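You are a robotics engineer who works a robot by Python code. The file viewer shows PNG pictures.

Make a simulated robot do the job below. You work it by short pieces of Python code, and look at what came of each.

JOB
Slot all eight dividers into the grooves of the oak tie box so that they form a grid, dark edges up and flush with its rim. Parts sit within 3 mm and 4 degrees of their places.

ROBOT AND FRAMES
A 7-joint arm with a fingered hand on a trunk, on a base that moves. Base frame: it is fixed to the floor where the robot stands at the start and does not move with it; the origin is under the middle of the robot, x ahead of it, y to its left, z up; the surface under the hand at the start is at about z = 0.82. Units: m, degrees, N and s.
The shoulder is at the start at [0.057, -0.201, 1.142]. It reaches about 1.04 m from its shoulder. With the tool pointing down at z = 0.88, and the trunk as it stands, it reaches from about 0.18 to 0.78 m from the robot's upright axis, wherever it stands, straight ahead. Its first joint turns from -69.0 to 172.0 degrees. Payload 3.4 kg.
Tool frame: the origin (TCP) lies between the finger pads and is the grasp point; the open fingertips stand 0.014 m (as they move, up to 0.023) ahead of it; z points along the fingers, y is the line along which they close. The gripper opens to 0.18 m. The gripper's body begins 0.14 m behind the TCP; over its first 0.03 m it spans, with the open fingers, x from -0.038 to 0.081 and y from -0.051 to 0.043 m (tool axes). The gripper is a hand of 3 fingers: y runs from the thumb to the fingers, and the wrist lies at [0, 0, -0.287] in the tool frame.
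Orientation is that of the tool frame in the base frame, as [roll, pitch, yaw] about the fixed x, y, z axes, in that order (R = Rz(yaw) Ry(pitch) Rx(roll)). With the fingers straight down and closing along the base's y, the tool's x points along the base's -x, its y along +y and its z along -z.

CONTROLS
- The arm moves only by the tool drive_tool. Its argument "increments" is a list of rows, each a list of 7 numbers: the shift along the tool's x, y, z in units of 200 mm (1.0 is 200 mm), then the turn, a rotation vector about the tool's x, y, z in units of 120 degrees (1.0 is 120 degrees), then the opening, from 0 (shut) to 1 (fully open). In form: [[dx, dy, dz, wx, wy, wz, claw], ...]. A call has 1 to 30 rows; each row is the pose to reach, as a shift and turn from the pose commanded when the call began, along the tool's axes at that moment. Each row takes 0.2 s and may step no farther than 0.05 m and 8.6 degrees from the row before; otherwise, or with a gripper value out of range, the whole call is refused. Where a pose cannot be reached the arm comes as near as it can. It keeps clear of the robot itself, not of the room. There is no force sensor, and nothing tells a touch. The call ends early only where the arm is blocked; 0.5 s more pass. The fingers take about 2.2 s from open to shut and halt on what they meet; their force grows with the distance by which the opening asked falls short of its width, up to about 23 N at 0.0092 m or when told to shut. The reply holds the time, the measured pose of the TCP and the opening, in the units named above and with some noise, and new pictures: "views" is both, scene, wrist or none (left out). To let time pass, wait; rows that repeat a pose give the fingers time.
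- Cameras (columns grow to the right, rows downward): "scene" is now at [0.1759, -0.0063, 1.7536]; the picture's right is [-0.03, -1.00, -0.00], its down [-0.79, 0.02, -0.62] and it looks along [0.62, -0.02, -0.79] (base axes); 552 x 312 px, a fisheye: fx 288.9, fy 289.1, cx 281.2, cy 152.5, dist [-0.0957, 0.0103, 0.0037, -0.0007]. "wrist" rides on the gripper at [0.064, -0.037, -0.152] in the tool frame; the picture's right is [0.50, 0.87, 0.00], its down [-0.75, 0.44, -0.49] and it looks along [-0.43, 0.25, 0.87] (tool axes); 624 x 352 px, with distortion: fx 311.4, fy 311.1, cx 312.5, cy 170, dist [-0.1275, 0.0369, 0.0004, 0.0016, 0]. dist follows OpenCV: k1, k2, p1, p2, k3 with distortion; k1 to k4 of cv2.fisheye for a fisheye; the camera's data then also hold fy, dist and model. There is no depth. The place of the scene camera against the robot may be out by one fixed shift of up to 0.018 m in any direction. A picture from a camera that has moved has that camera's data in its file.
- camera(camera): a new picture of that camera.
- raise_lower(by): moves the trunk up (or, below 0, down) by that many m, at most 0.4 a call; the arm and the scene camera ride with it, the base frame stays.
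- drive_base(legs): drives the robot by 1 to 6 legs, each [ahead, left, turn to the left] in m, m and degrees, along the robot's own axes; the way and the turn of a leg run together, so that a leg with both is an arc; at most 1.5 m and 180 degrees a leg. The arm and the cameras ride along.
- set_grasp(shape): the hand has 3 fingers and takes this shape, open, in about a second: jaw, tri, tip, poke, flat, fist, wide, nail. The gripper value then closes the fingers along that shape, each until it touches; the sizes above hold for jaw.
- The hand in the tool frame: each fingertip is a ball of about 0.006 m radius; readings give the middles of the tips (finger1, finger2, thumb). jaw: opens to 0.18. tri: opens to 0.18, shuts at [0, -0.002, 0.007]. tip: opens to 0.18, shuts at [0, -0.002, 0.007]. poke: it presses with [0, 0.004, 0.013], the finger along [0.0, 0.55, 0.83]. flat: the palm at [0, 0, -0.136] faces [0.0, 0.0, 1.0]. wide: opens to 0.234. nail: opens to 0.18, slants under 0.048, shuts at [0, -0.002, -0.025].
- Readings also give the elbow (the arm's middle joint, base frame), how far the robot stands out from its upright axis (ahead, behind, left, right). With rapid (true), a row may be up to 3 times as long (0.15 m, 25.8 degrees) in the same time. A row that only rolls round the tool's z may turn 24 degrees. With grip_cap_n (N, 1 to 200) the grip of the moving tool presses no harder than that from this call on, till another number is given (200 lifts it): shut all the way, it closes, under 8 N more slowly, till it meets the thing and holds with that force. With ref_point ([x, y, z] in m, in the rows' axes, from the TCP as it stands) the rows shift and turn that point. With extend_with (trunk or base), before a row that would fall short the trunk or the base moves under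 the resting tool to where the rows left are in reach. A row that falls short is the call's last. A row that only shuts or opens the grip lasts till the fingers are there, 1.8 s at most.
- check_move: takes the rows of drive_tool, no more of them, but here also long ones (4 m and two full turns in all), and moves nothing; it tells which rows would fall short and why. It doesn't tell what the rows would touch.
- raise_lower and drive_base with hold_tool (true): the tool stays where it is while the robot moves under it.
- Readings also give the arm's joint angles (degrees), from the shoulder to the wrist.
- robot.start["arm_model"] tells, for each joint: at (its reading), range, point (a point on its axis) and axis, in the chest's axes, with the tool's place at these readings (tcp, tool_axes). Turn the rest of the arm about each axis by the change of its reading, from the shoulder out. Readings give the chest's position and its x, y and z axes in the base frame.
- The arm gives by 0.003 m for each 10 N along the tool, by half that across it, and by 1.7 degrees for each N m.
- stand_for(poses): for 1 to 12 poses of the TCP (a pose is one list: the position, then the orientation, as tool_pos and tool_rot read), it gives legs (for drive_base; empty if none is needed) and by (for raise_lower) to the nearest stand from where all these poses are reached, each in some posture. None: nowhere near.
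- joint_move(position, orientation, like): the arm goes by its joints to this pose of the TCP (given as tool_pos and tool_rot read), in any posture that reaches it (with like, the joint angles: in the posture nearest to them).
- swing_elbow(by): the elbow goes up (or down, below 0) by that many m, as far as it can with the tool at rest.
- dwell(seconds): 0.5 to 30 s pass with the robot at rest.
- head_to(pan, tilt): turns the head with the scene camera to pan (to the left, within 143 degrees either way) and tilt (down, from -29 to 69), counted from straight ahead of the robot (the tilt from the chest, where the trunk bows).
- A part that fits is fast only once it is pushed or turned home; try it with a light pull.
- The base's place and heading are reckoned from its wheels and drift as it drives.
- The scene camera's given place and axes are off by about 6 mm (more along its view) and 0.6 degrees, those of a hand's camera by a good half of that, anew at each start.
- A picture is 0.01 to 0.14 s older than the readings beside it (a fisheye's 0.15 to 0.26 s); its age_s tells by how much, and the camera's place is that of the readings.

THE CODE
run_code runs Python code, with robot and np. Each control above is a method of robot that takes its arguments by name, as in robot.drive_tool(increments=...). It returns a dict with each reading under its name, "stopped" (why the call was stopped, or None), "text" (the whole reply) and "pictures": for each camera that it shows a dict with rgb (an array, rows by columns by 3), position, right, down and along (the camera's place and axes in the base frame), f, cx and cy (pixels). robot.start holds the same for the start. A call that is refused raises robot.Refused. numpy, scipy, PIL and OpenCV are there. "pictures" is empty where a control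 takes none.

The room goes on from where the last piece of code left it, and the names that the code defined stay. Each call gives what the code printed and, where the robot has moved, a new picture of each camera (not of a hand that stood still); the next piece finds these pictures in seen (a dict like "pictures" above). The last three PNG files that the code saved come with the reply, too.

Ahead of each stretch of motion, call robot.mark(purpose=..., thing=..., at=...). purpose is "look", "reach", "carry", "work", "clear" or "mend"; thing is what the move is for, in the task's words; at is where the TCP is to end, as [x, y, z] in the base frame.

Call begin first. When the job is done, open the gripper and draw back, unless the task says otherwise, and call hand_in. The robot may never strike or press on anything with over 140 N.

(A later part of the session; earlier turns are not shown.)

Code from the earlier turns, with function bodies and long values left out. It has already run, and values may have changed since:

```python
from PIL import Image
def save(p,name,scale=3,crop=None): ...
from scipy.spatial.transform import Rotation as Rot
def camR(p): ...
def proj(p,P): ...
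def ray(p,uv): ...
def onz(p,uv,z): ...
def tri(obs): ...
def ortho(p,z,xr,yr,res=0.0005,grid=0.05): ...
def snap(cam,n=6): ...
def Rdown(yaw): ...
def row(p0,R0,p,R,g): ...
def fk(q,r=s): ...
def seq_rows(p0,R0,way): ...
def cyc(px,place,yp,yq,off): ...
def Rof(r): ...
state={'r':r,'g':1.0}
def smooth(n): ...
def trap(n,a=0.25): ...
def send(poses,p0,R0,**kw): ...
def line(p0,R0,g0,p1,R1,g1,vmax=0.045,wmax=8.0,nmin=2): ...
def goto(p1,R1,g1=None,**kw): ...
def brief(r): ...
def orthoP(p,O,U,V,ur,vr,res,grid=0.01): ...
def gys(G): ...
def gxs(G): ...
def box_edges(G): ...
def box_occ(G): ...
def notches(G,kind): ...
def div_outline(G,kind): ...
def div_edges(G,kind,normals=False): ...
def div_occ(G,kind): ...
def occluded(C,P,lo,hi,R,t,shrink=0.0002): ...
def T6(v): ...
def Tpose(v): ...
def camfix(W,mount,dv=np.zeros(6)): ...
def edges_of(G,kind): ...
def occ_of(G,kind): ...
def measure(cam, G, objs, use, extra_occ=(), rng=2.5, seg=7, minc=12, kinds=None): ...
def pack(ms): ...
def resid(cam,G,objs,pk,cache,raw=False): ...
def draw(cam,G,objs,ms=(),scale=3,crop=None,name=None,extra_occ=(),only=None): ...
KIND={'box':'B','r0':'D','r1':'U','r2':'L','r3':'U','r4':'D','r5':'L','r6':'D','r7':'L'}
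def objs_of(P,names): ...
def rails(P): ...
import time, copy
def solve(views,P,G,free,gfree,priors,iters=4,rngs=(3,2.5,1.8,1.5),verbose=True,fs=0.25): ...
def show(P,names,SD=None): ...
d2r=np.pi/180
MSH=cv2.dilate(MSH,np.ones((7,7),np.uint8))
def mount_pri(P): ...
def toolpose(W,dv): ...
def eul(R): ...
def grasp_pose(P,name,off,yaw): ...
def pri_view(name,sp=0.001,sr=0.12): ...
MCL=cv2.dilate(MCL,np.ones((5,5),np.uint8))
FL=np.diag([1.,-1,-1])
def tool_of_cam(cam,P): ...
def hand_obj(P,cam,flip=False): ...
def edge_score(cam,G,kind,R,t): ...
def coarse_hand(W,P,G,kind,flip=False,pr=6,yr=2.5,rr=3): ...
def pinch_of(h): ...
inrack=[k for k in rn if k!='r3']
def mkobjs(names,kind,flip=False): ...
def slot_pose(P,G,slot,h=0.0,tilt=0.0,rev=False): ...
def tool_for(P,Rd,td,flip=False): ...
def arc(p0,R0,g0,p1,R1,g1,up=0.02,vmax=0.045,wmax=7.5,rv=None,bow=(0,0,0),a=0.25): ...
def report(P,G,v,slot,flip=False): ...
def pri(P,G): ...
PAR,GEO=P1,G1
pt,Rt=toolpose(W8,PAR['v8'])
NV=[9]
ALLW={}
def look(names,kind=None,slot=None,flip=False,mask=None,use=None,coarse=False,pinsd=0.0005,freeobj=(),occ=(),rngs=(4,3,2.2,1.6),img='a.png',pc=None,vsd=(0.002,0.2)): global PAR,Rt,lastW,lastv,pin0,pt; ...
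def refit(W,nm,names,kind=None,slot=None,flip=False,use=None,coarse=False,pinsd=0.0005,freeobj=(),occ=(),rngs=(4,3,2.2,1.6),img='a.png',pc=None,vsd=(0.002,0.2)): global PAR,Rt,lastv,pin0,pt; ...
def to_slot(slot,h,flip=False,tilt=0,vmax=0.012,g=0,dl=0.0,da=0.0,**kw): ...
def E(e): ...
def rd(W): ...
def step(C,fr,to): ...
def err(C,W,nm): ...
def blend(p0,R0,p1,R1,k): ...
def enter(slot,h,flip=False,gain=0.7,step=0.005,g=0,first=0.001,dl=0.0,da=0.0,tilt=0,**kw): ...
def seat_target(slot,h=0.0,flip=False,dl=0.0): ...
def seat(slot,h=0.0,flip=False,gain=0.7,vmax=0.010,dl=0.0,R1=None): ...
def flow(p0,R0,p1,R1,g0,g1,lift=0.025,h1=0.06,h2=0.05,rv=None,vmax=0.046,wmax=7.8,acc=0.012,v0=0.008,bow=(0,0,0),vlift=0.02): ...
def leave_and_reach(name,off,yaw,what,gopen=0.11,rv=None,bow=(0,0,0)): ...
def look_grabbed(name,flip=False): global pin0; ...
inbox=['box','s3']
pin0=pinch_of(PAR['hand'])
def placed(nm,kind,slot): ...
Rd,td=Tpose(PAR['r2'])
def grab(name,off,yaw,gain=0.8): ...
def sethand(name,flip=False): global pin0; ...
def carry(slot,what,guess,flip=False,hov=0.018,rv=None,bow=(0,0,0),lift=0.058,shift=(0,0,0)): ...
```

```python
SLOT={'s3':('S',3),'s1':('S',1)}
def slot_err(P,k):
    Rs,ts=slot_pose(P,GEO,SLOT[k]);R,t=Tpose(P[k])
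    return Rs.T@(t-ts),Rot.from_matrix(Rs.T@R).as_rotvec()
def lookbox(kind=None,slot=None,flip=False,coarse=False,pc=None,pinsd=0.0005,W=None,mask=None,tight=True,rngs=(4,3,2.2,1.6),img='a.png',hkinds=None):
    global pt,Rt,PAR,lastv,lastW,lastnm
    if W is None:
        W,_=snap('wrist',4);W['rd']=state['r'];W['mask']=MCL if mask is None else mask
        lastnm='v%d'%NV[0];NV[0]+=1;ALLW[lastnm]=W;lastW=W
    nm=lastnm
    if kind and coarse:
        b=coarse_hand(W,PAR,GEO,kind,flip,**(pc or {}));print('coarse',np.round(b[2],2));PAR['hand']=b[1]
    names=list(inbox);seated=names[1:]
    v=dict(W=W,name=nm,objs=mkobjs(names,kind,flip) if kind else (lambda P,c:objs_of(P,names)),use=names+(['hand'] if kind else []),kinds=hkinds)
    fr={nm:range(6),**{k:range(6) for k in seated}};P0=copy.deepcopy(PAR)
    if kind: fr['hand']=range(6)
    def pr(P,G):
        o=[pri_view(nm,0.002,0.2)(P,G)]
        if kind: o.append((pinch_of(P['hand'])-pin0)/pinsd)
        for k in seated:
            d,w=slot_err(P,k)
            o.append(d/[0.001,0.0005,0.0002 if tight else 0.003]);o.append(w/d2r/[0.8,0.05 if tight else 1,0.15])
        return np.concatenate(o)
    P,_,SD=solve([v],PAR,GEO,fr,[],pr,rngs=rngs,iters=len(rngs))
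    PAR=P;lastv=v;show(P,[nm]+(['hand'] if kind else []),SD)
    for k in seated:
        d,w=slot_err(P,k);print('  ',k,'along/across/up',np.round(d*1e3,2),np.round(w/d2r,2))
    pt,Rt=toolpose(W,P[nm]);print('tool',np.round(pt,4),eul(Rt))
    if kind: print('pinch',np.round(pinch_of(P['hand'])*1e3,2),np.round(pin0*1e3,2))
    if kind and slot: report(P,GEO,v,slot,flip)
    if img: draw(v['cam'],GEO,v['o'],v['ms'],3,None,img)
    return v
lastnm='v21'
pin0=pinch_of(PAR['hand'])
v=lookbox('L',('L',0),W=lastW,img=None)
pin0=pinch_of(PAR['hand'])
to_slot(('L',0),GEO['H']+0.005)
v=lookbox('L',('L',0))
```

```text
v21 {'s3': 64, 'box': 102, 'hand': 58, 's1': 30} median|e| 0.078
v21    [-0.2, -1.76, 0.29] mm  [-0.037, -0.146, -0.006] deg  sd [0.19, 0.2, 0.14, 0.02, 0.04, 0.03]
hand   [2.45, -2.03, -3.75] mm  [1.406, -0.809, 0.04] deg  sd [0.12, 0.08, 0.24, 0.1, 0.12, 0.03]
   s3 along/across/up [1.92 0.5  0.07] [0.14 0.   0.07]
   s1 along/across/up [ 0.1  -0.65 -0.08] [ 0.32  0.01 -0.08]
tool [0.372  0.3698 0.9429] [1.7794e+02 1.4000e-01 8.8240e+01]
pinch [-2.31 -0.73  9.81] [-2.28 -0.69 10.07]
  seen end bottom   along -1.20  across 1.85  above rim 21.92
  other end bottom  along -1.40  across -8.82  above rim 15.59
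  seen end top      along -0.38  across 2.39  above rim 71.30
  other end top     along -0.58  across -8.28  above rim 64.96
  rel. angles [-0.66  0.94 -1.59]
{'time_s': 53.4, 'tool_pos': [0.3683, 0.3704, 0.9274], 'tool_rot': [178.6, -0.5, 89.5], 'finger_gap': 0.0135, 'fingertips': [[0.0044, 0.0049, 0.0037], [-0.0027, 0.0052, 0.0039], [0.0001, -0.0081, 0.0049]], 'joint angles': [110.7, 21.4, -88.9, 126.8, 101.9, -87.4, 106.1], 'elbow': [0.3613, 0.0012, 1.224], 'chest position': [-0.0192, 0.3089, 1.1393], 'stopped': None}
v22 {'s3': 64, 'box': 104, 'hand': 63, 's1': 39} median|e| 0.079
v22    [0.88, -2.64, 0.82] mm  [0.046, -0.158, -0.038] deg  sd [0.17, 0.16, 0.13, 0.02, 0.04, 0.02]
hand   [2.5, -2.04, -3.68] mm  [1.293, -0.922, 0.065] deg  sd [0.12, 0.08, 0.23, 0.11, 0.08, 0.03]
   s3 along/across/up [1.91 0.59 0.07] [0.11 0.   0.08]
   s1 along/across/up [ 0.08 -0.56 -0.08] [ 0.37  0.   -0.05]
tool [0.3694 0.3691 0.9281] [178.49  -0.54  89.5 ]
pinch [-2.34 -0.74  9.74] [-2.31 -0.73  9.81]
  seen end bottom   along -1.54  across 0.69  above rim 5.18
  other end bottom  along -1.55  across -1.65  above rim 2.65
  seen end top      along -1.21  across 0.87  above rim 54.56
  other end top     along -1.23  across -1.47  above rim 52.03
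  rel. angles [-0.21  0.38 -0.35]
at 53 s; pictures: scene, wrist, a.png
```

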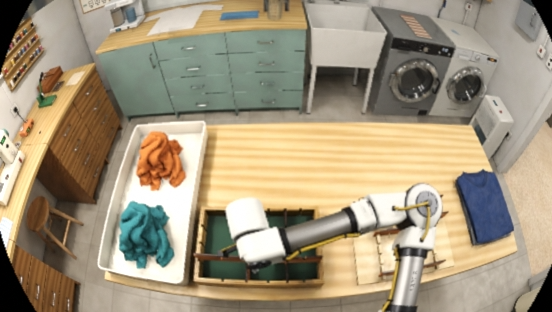

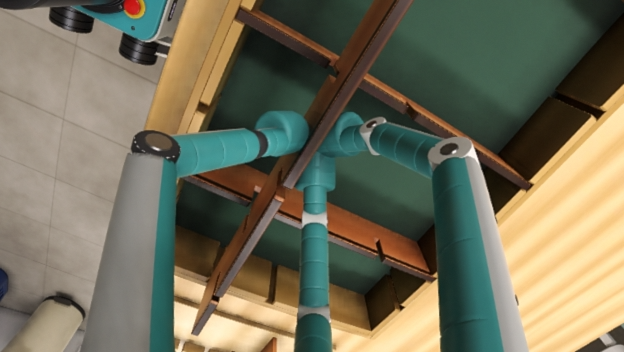

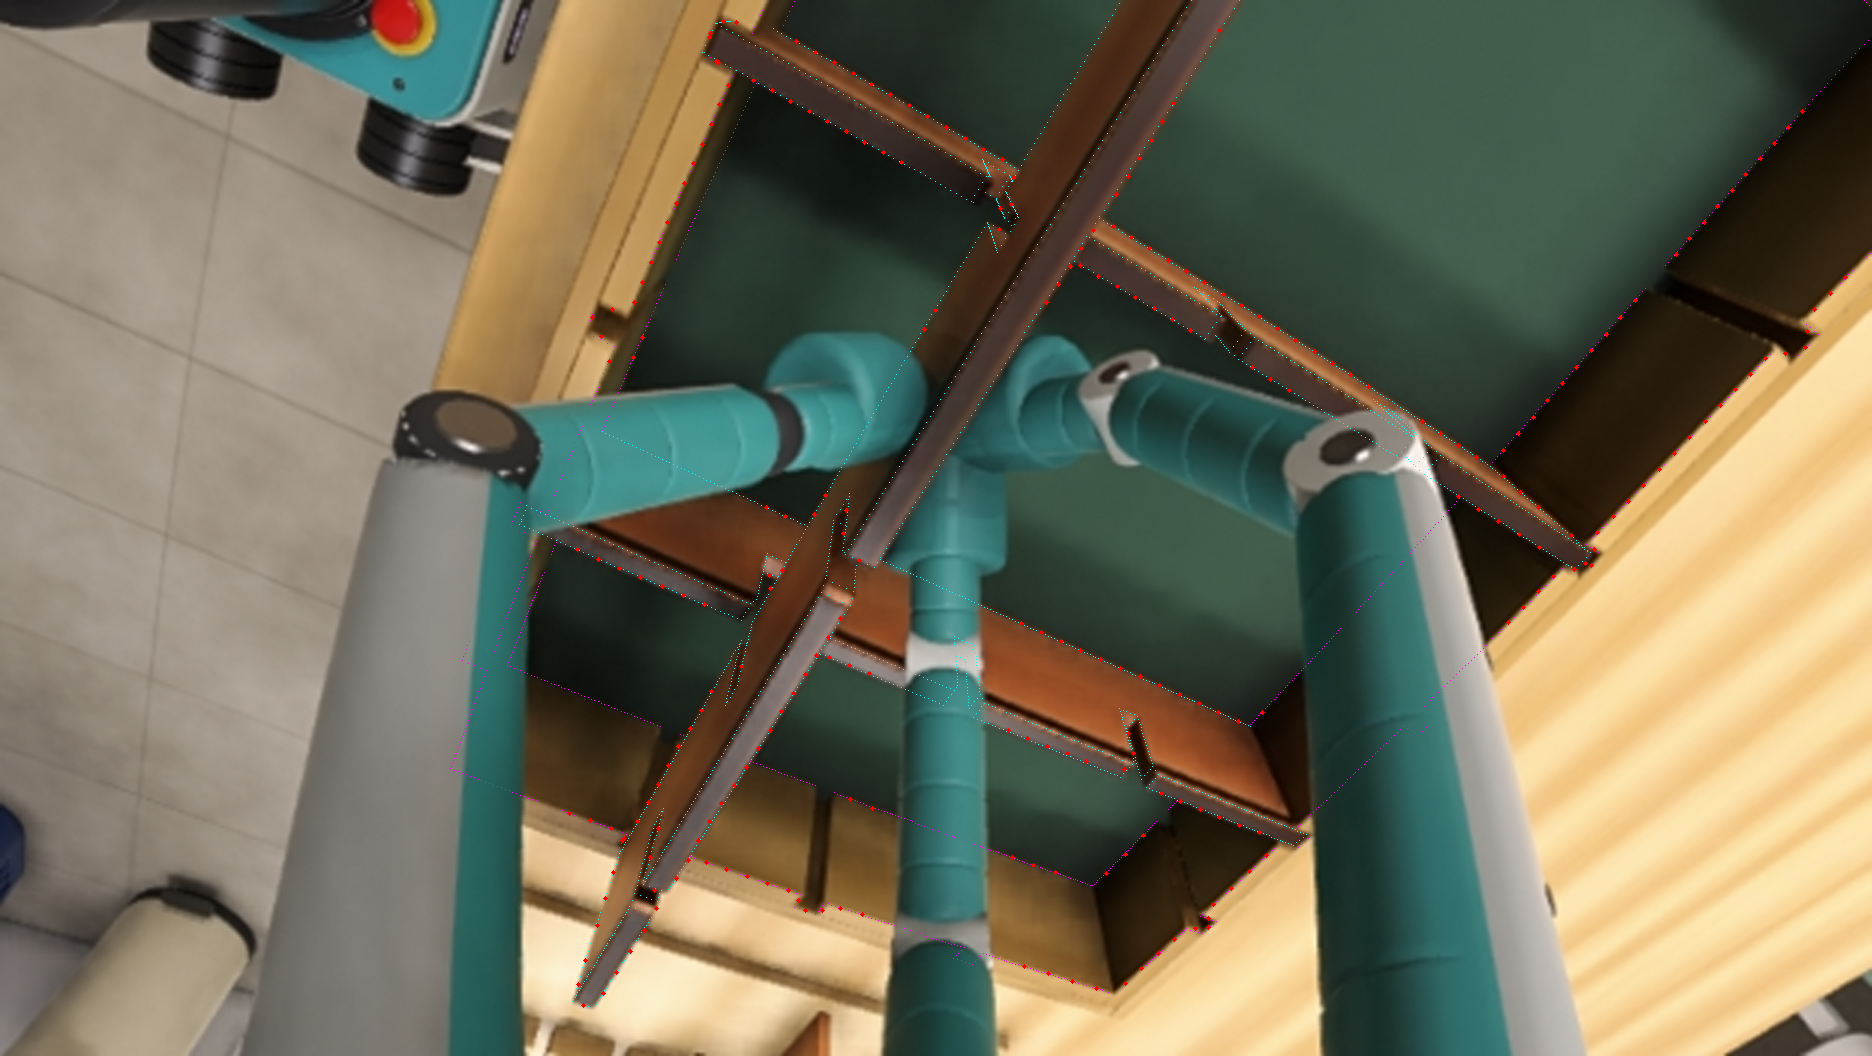

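```python
def kf(nm,K):
    if nm in SLOT and ('end' in K or 'taper' in K): return False
    return True
for k in ('s3','s1'):
    R,t=slot_pose(PAR,GEO,SLOT[k]);PAR[k]=np.r_[t,Rot.from_matrix(R).as_euler('xyz')]
v=lookbox('L',('L',0),W=lastW,hkinds=kf,img=None)
draw(v['cam'],GEO,v['o'],v['ms'],10,(300,30,470,150),'a.png')
draw(v['cam'],GEO,v['o'],v['ms'],10,(220,160,400,290),'b.png')
def boxortho(cam,z=0.0,ur=(-0.2,0.2),vr=(-0.135,0.135),res=0.00025,lines=True,gamma=0.7):
    Rb,tb=Tpose(PAR['box'])
    c=dict(cam);c['rgb']=(255*(cam['rgb']/255.)**gamma).astype(np.uint8)
    im=orthoP(c,tb+[0,0,z],-Rb[:,1],Rb[:,0],ur,vr,res,0.02)
    if lines:
        for g in gys(GEO):
            for e in (-1,1):
                cc=int(round((-g+e*0.003-ur[0])/res)); 
                if 0<=cc<im.shape[1]: im[::6,cc]=(0,255,255)
        for g in gxs(GEO):
            for e in (-1,1):
                cc=int(round((vr[1]-g+e*0.003)/res))
                if 0<=cc<im.shape[0]: im[cc,::6]=(0,255,255)
    return im
Image.fromarray(boxortho(v['cam'],ur=(-0.08,0.21),res=0.0002)).save('c.png')
```

```text
v22 {'s3': 56, 'box': 104, 'hand': 63, 's1': 39} median|e| 0.082
v22    [0.87, -2.66, 0.83] mm  [0.048, -0.159, -0.036] deg  sd [0.17, 0.16, 0.14, 0.02, 0.04, 0.02]
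hand   [2.5, -2.04, -3.68] mm  [1.293, -0.922, 0.065] deg  sd [0.12, 0.08, 0.23, 0.11, 0.08, 0.03]
   s3 along/across/up [-0.14  0.61  0.02] [ 0.1  -0.    0.08]
   s1 along/across/up [ 0.07 -0.56 -0.08] [ 0.36  0.   -0.05]
tool [0.3694 0.3691 0.9281] [178.49  -0.55  89.5 ]
pinch [-2.34 -0.74  9.74] [-2.31 -0.73  9.81]
  seen end bottom   along -1.54  across 0.69  above rim 5.18
  other end bottom  along -1.56  across -1.64  above rim 2.66
  seen end top      along -1.22  across 0.87  above rim 54.56
  other end top     along -1.23  across -1.45  above rim 52.04
  rel. angles [-0.21  0.37 -0.35]
at 53 s; pictures: a.png, b.png, c.png
```

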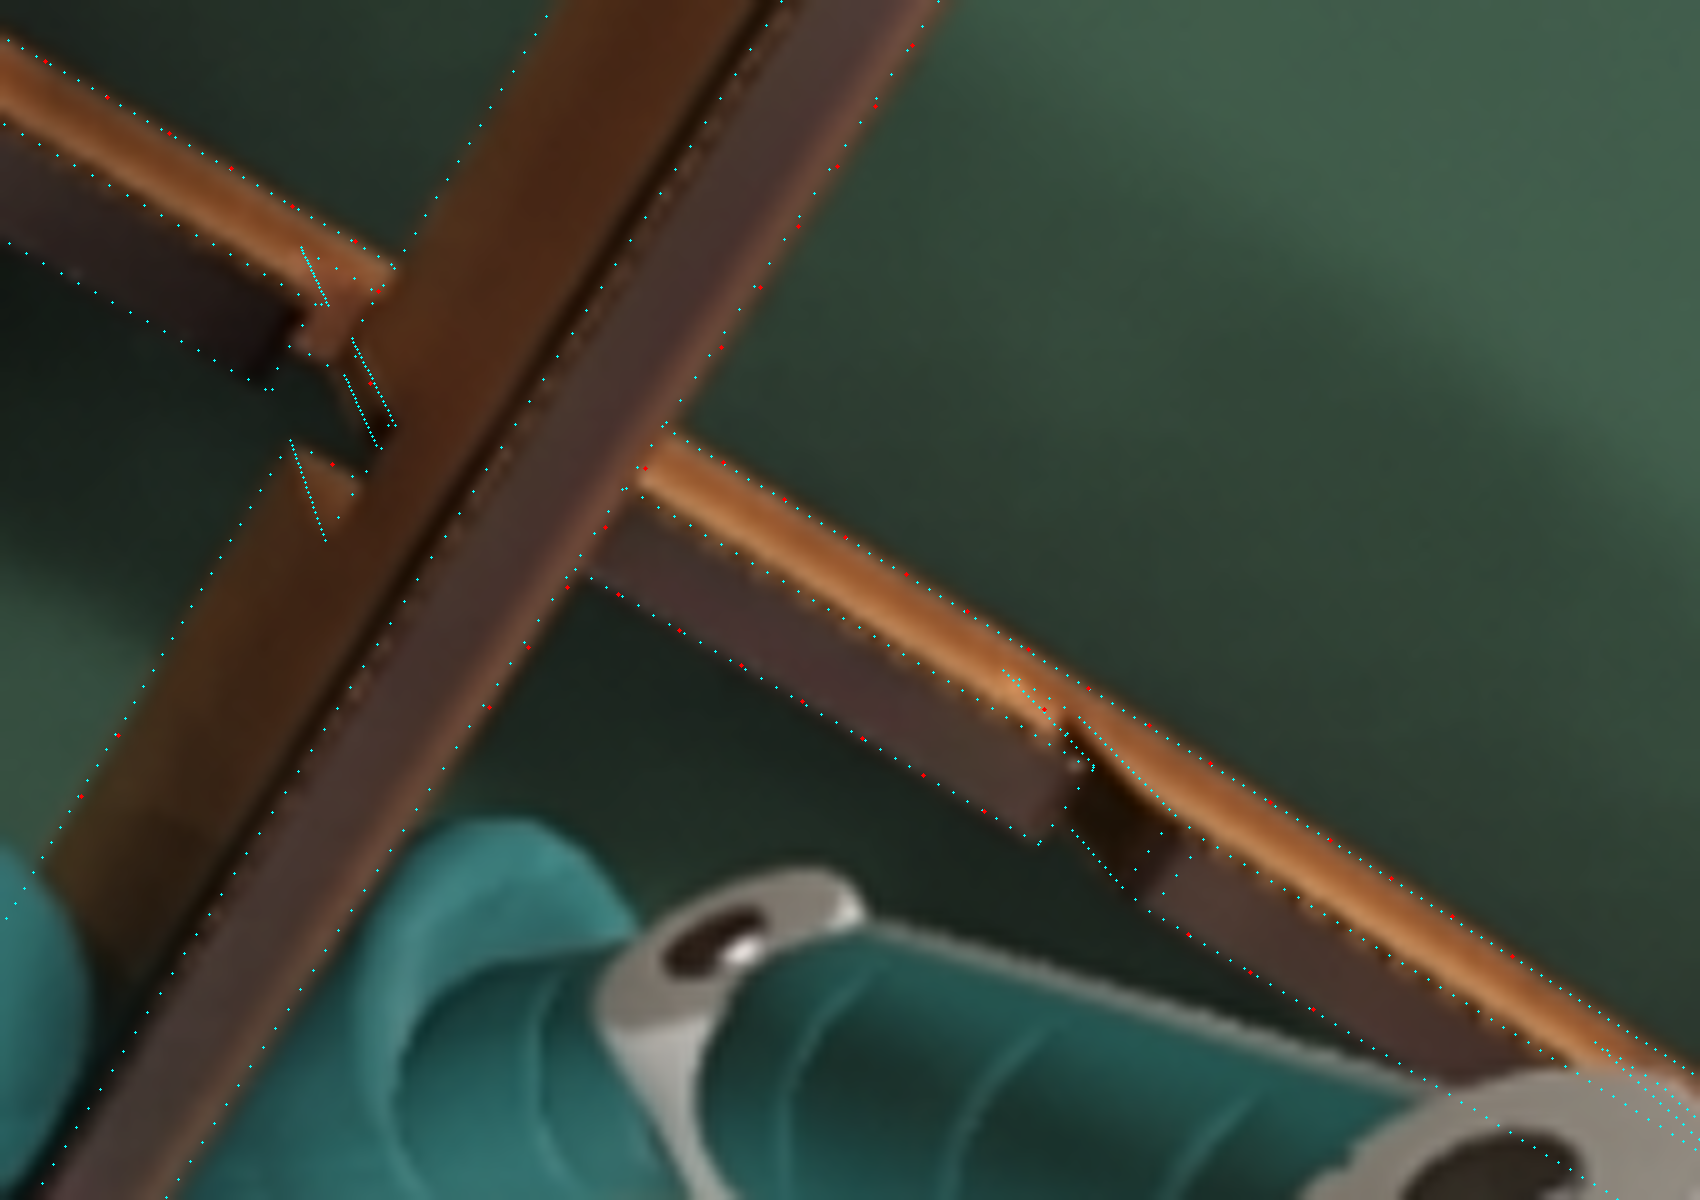

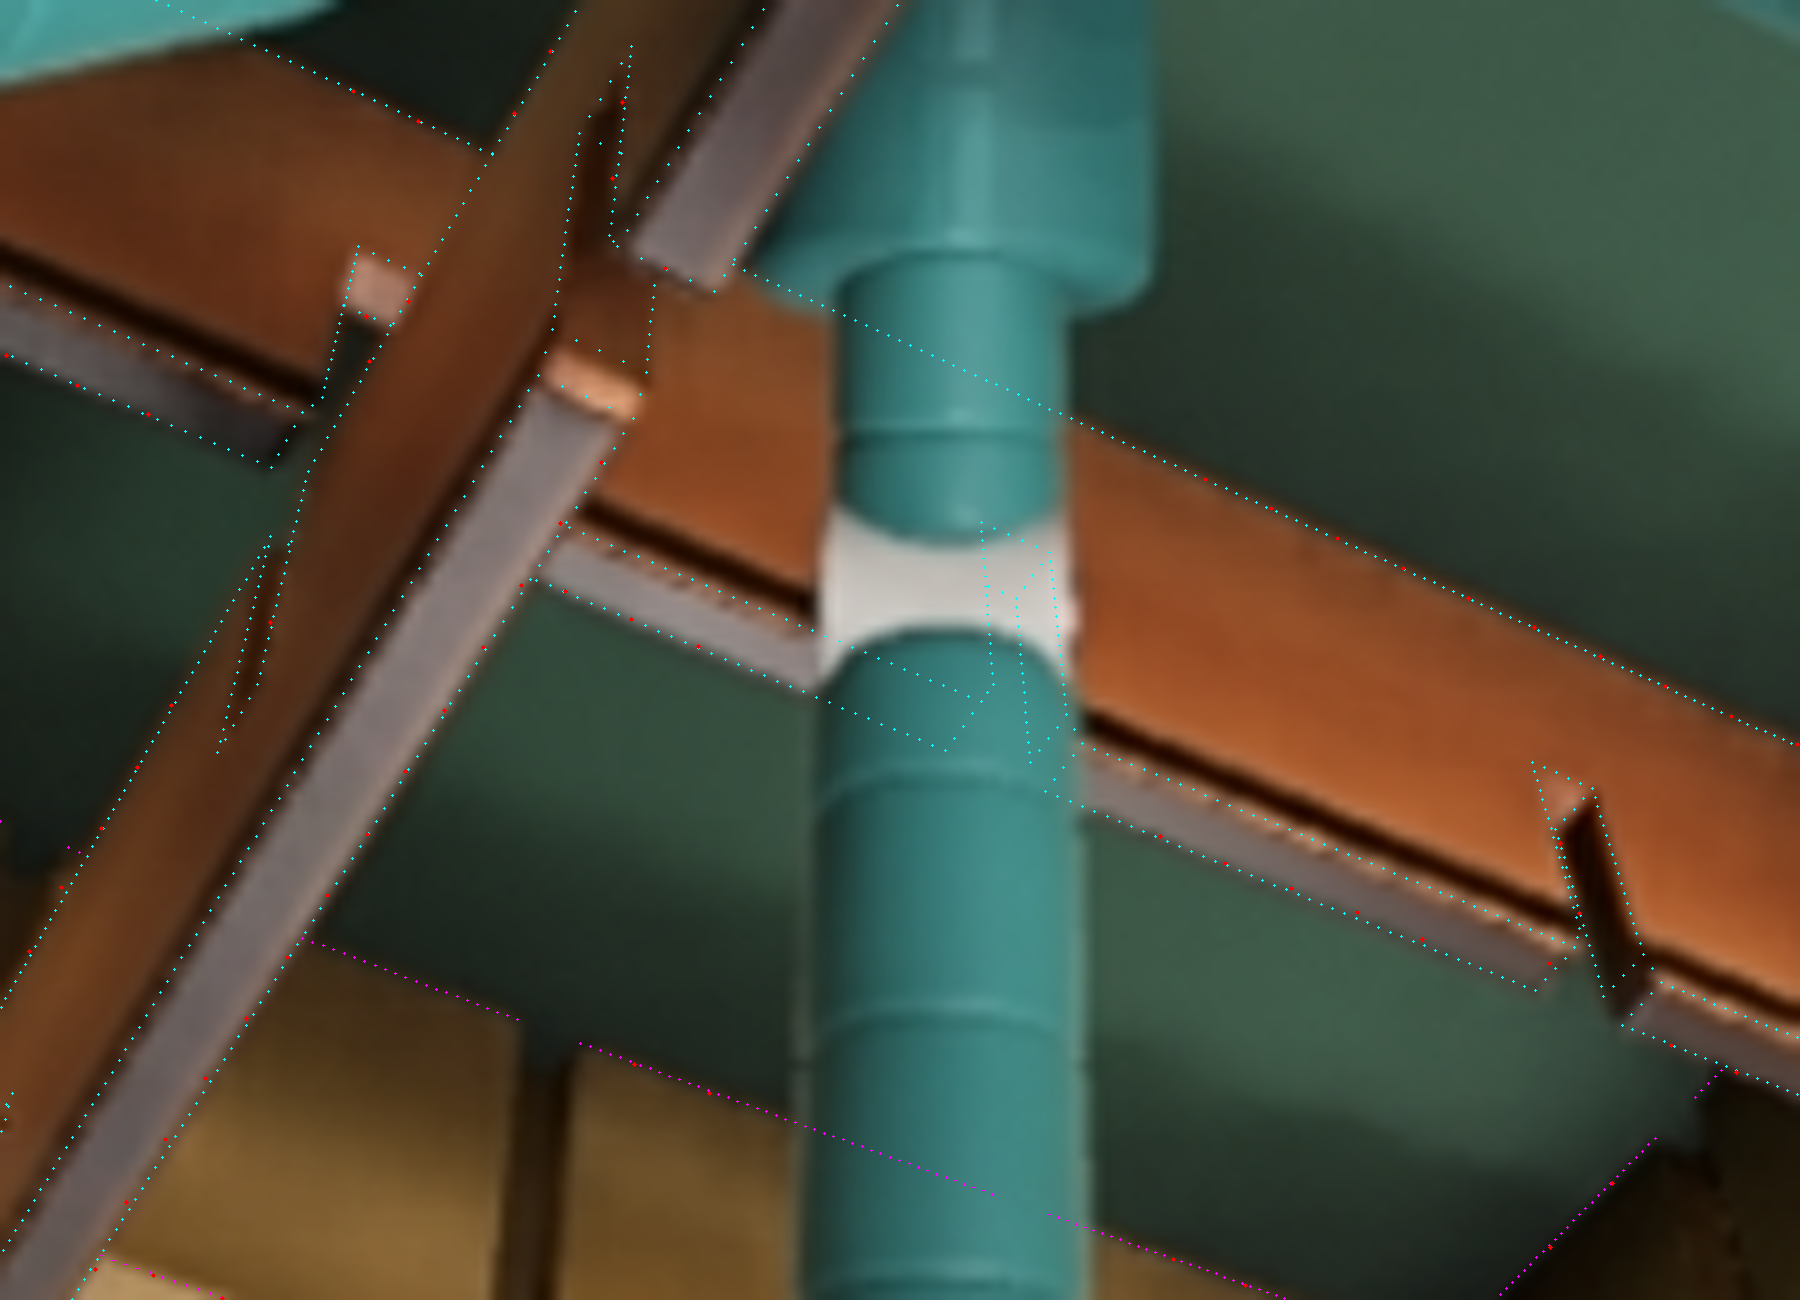

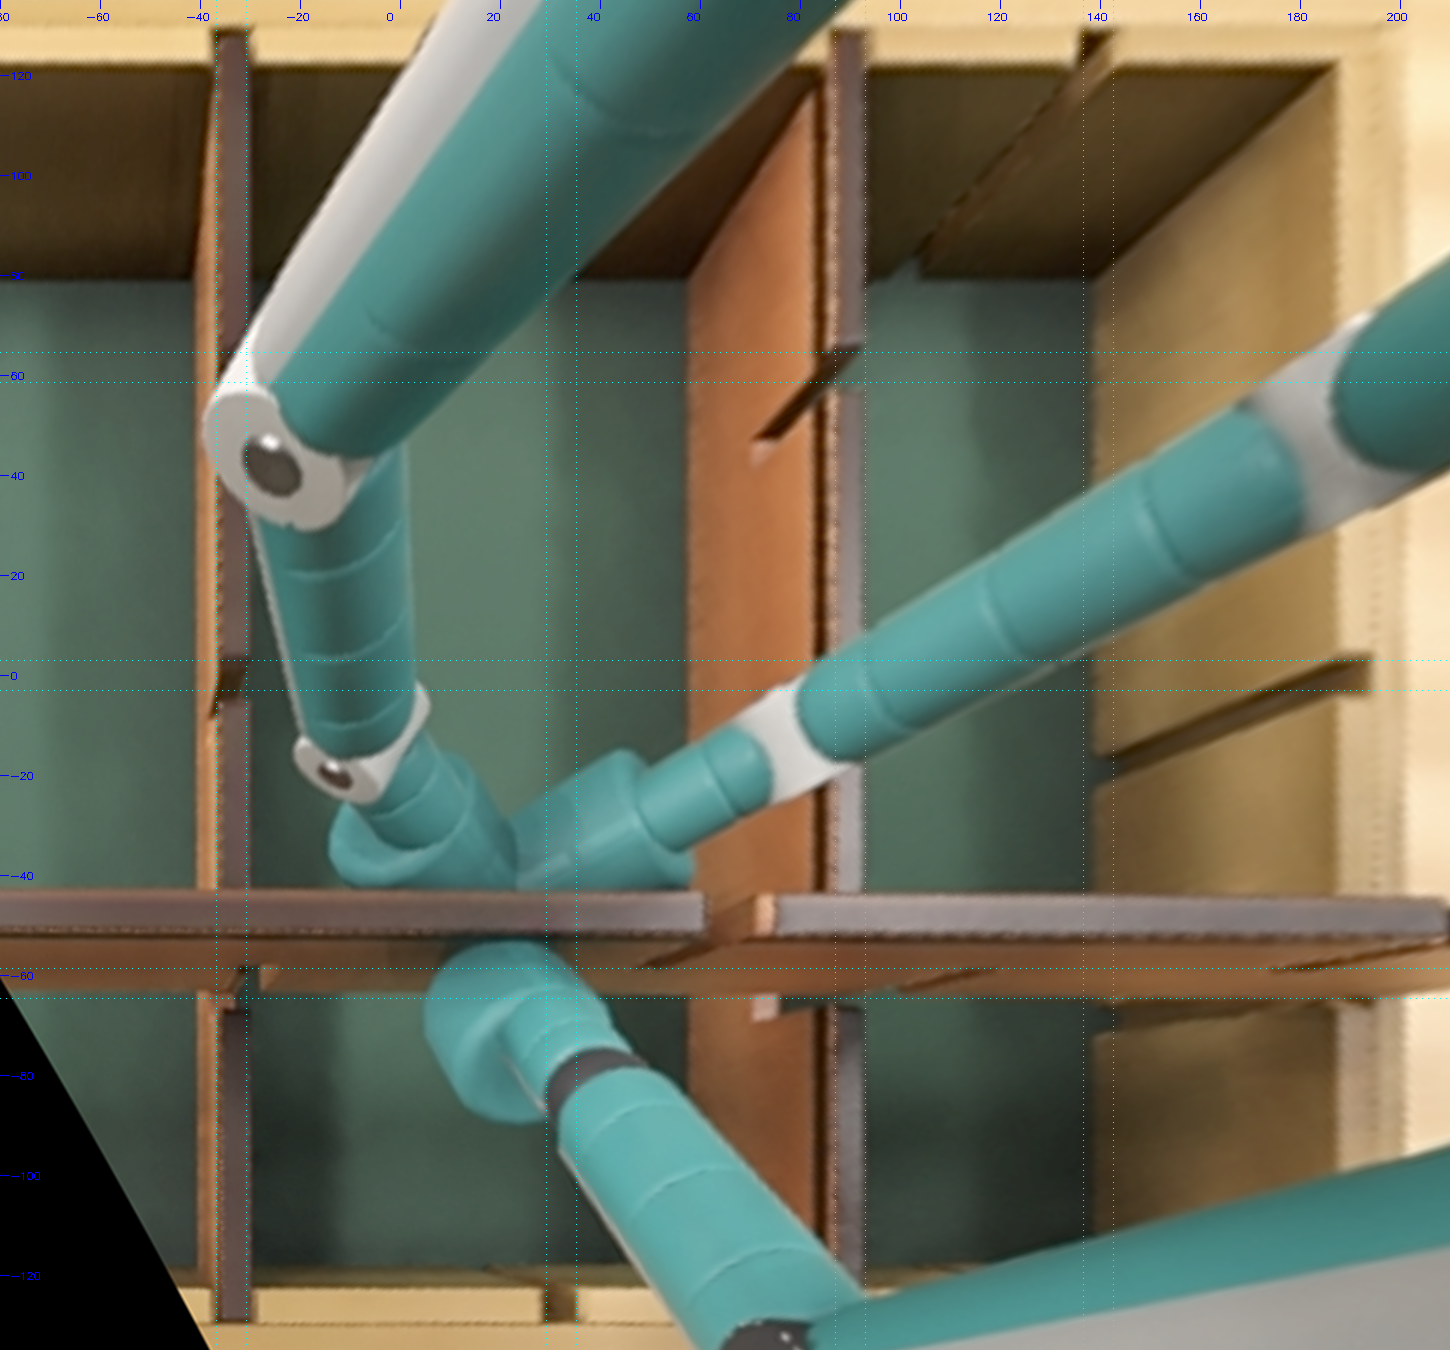

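```python
def face(nm,div,ur,res=0.00008,gamma=0.6,P=None):
    W=ALLW[nm];c=camfix(W,PAR['mount'],PAR[nm]);c['rgb']=(255*(W['rgb']/255.)**gamma).astype(np.uint8)
    R,t=Tpose(PAR[div]);side=np.sign((c['position']-t)@R[:,1])
    return orthoP(c,t+side*0.003*R[:,1],R[:,0],R[:,2],ur,(-0.058,0.006),res,0.005)
ims=[face('v14','r4',(0.045,0.08)),face('v14','r4',(-0.018,0.017)),face('v20','r4',(0.045,0.08)),face('v20','r4',(-0.018,0.017))]
ims2=[face('v12','r4',(0.045,0.08)),face('v12','r4',(-0.018,0.017)),face('v19','r4',(0.045,0.08)),face('v20','r0',(0.045,0.08))]
w=min(i.shape[1] for i in ims+ims2)
Image.fromarray(np.vstack([np.hstack([i[:,:w] for i in ims]),np.hstack([i[:,:w] for i in ims2])])).save('a.png')
```

```text
at 53 s; pictures: a.png
```

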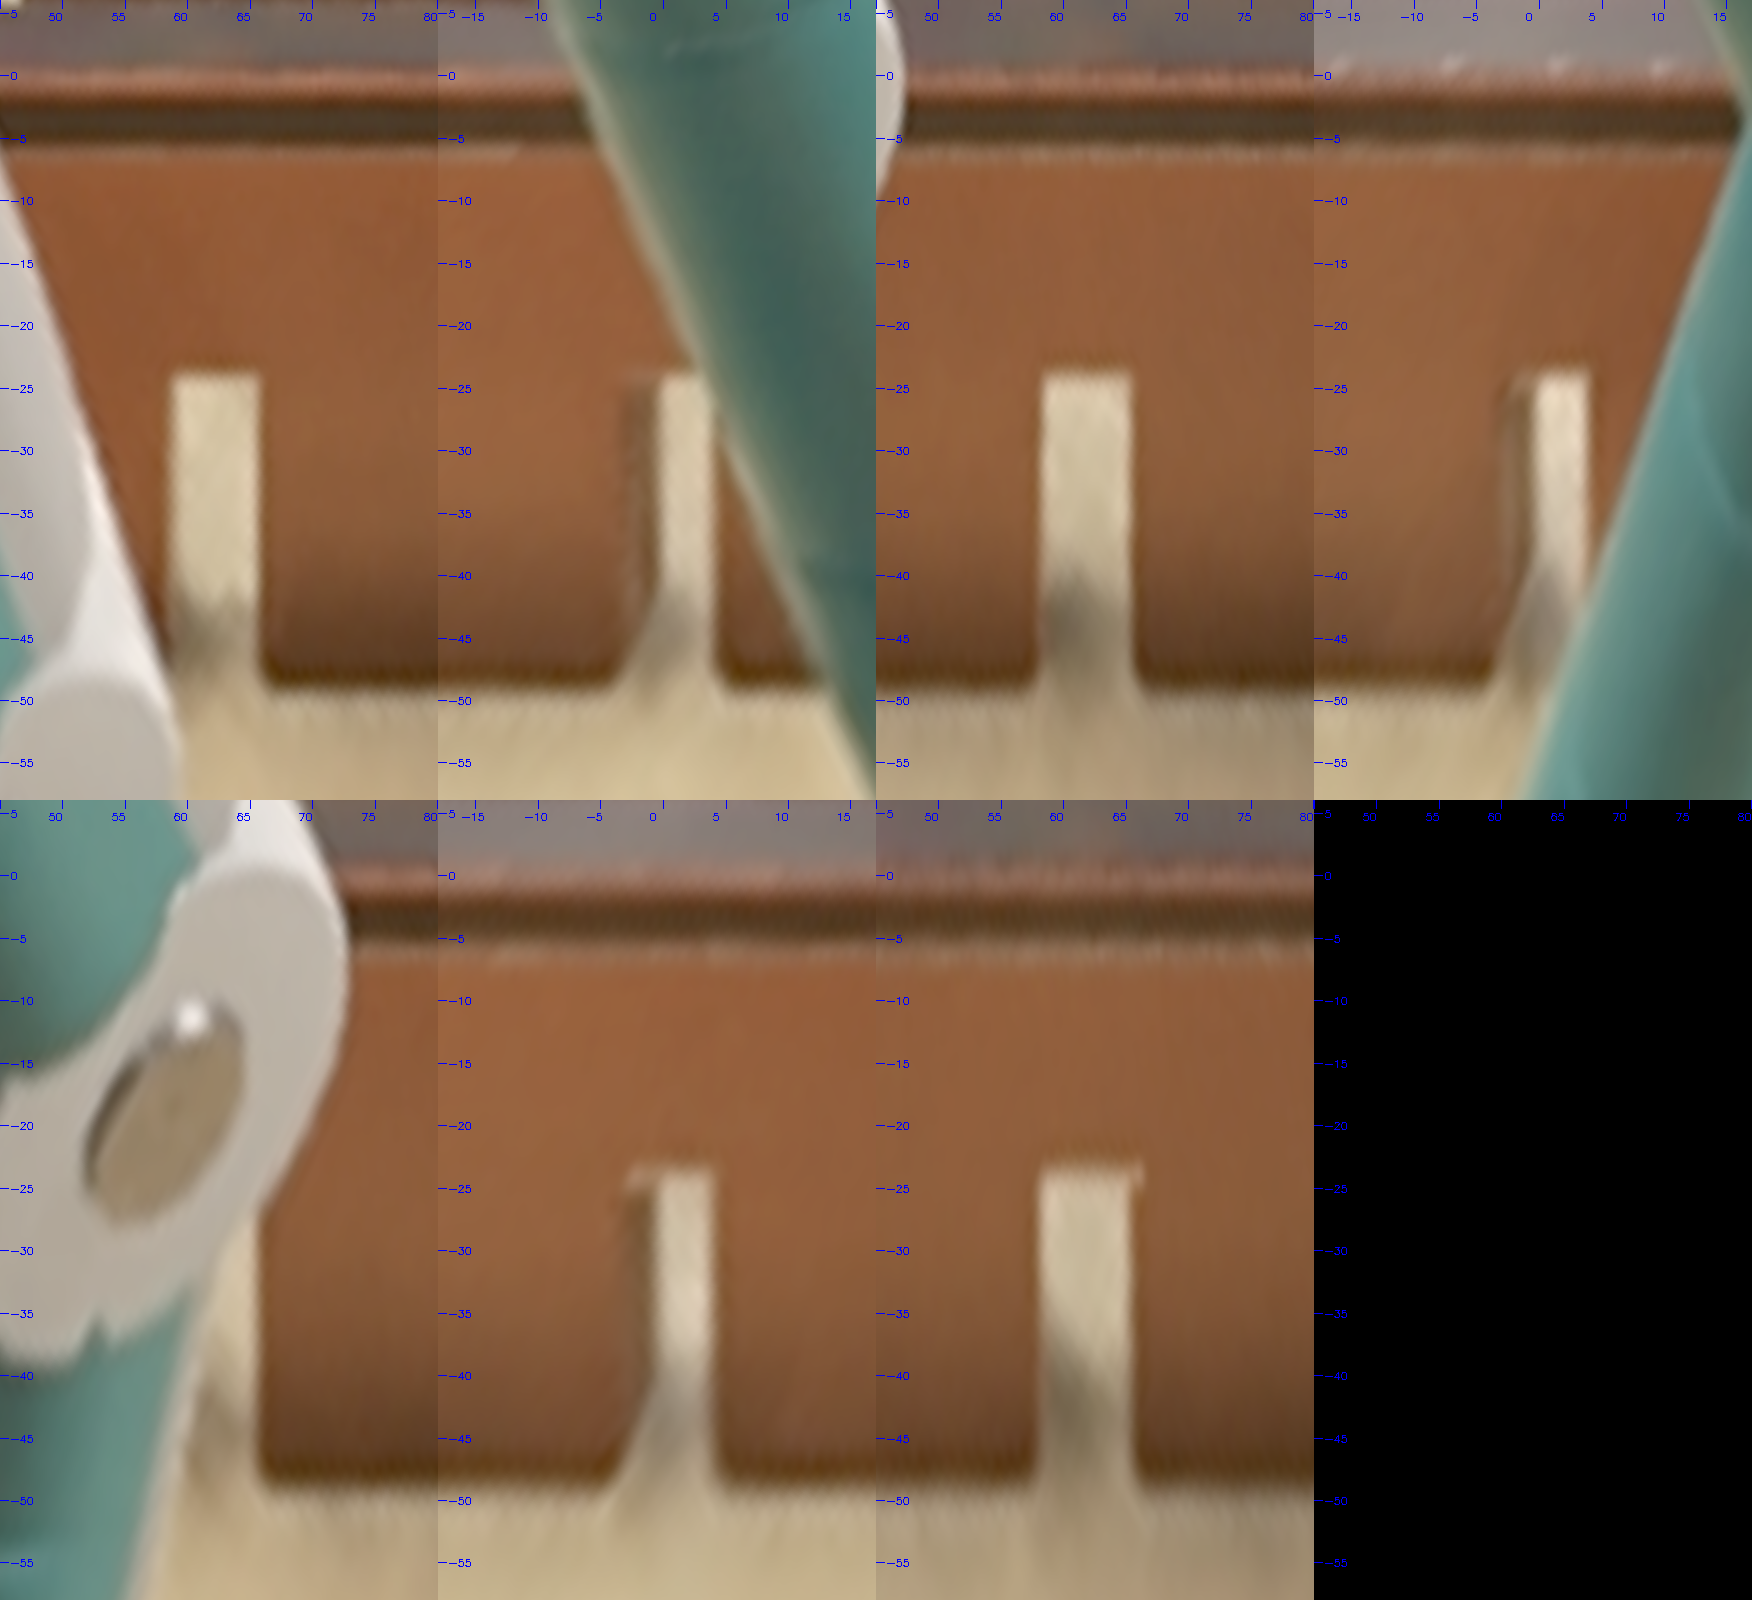

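```python
enter(('L',0),GEO['H']-0.016,step=0.005,gain=0.85,first=0.0)
v=lookbox('L',('L',0),hkinds=kf,coarse=True,pc=dict(pr=3,yr=0.5,rr=1))
```

```text
{'time_s': 54.8, 'tool_pos': [0.3687, 0.3717, 0.9088], 'tool_rot': [178.5, -1.2, 90.0], 'finger_gap': 0.0135, 'fingertips': [[0.0044, 0.0049, 0.0037], [-0.0027, 0.0052, 0.0039], [0.0001, -0.0081, 0.0049]], 'joint angles': [108.8, 21.6, -90.4, 127.7, 99.0, -86.1, 106.1], 'elbow': [0.3604, 0.001, 1.2116], 'chest position': [-0.0192, 0.3089, 1.1393], 'stopped': None}
coarse [0. 0. 0.]
v23 {'s3': 60, 'box': 99, 'hand': 57, 's1': 38} median|e| 0.083
v23    [1.17, -2.72, 0.2] mm  [0.066, -0.231, 0.055] deg  sd [0.15, 0.12, 0.14, 0.02, 0.04, 0.02]
hand   [2.57, -2.08, -3.68] mm  [1.299, -1.373, 0.25] deg  sd [0.16, 0.08, 0.27, 0.13, 0.08, 0.04]
   s3 along/across/up [ 0.7   0.1  -0.03] [5.9  0.   0.09]
   s1 along/across/up [-0.25 -0.38 -0.04] [ 0.16  0.01 -0.06]
tool [0.3693 0.3704 0.9093] [178.51  -1.13  90.1 ]
pinch [-2.34 -0.69  9.76] [-2.31 -0.73  9.81]
  seen end bottom   along -0.12  across -0.46  above rim -14.04
  other end bottom  along -0.13  across -0.10  above rim -15.62
  seen end top      along 0.08  across -0.30  above rim 35.34
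  other end top     along 0.08  across 0.06  above rim 33.76
  rel. angles [-0.19  0.24  0.05]
at 55 s; pictures: scene, wrist, a.png
```

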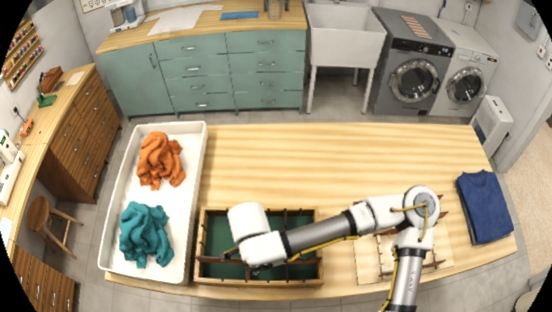

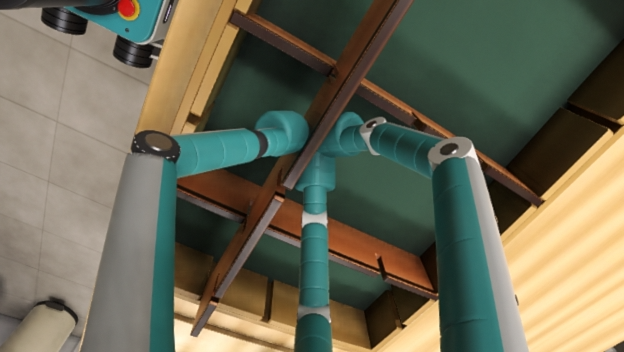

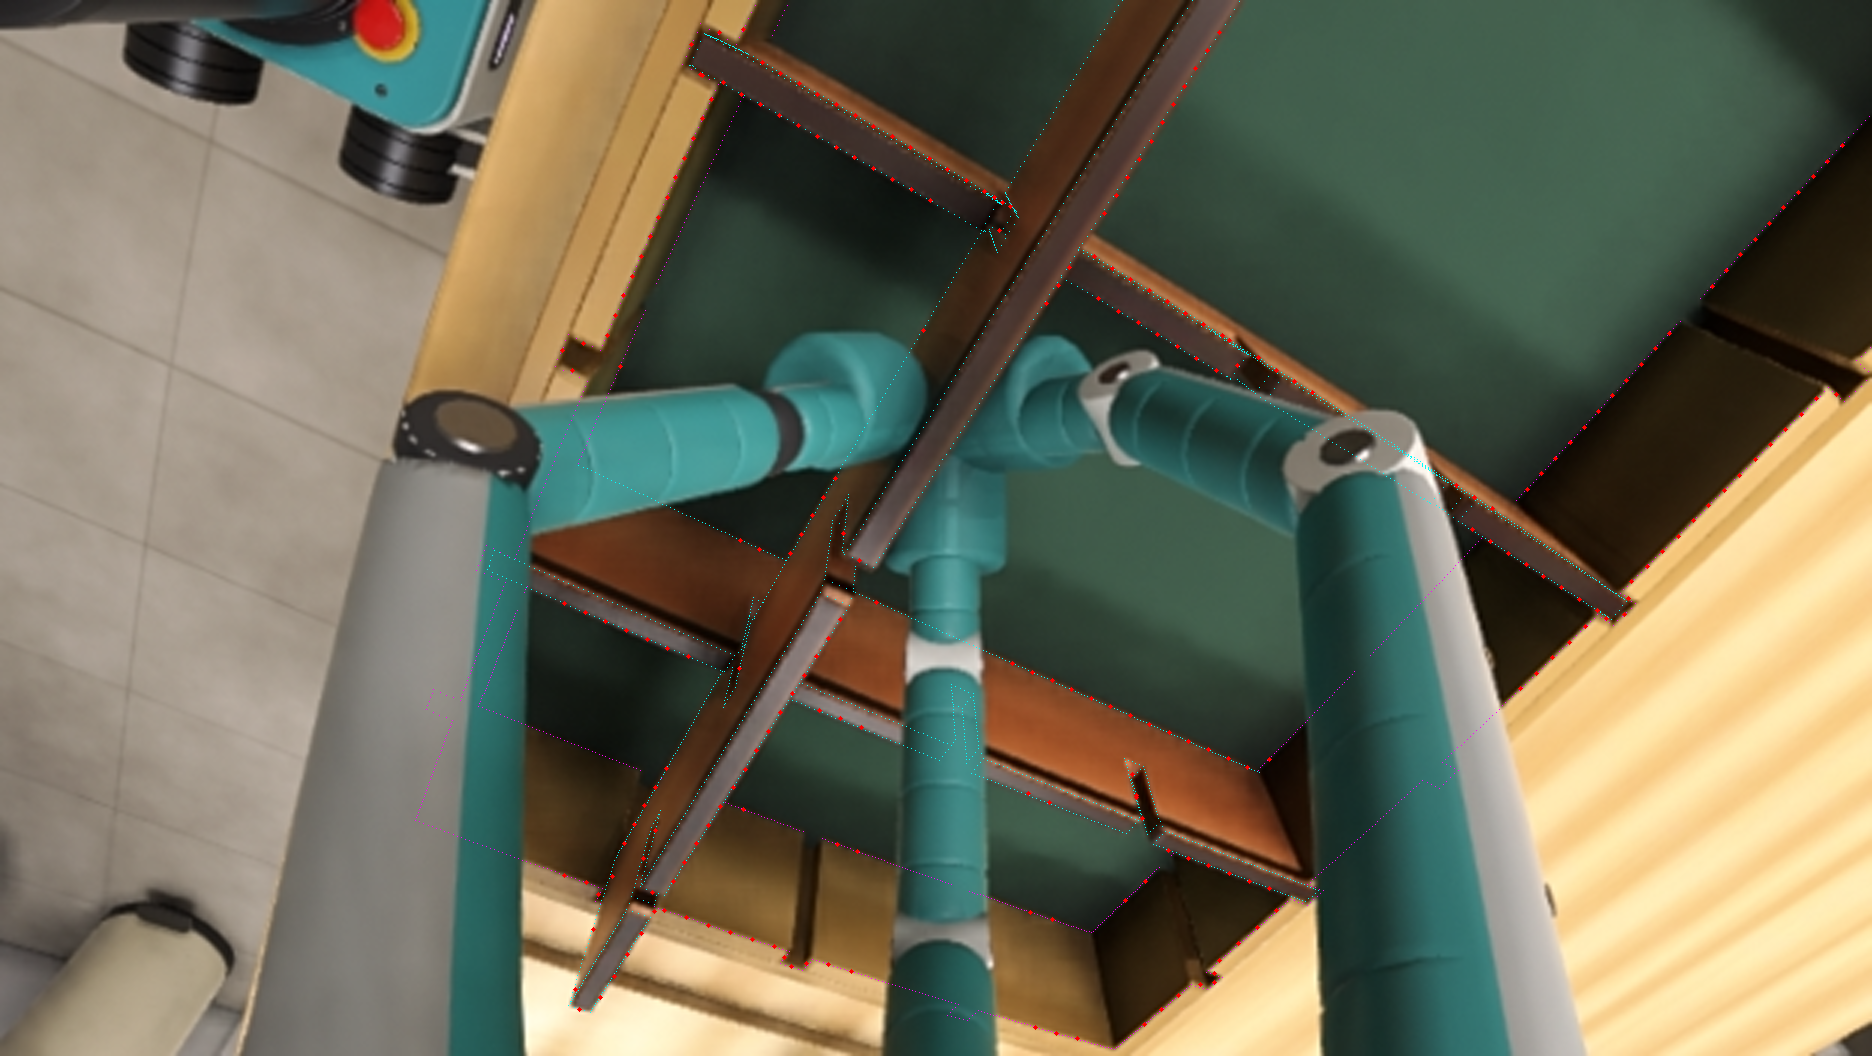

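```python
def reset_seated():
    for k in SLOT:
        d,w=slot_err(PAR,k)
        if abs(w[0])>1.5*d2r:
            R,t=slot_pose(PAR,GEO,SLOT[k]);PAR[k]=np.r_[t,Rot.from_matrix(R).as_euler('xyz')]
reset_seated()
enter(('L',0),0.016,step=0.005,gain=0.5,first=0.003)
v=lookbox('L',('L',0),hkinds=kf,rngs=(3,2.2,1.8,1.6))
```

```text
{'time_s': 56.2, 'tool_pos': [0.3698, 0.3715, 0.8896], 'tool_rot': [178.6, -1.0, 90.0], 'finger_gap': 0.0135, 'fingertips': [[0.0044, 0.0049, 0.0037], [-0.0027, 0.0052, 0.0039], [0.0001, -0.0081, 0.0049]], 'joint angles': [107.1, 21.7, -92.1, 128.1, 96.4, -85.2, 106.3], 'elbow': [0.3657, 0.0006, 1.2013], 'chest position': [-0.0194, 0.3089, 1.1393], 'stopped': None}
v24 {'s3': 63, 'box': 86, 'hand': 45, 's1': 39} median|e| 0.073
v24    [0.77, -1.77, 0.47] mm  [-0.023, -0.072, 0.104] deg  sd [0.16, 0.14, 0.16, 0.02, 0.04, 0.03]
hand   [2.51, -1.94, -3.59] mm  [2.134, -1.226, 0.204] deg  sd [0.19, 0.09, 0.3, 0.27, 0.17, 0.04]
   s3 along/across/up [-0.07  0.43  0.04] [-0.11  0.    0.07]
   s1 along/across/up [-0.62  0.12  0.04] [-0.02 -0.    0.06]
tool [0.3695 0.3696 0.8903] [178.54  -1.07  90.1 ]
pinch [-2.31 -0.7   9.67] [-2.31 -0.73  9.81]
  seen end bottom   along -0.89  across -0.27  above rim -33.41
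  other end bottom  along -0.89  across 0.45  above rim -34.41
  seen end top      along -0.76  across -0.85  above rim 15.97
  other end top     along -0.77  across -0.14  above rim 14.97
  rel. angles [0.68 0.15 0.11]
at 56 s; pictures: scene, wrist, a.png
```

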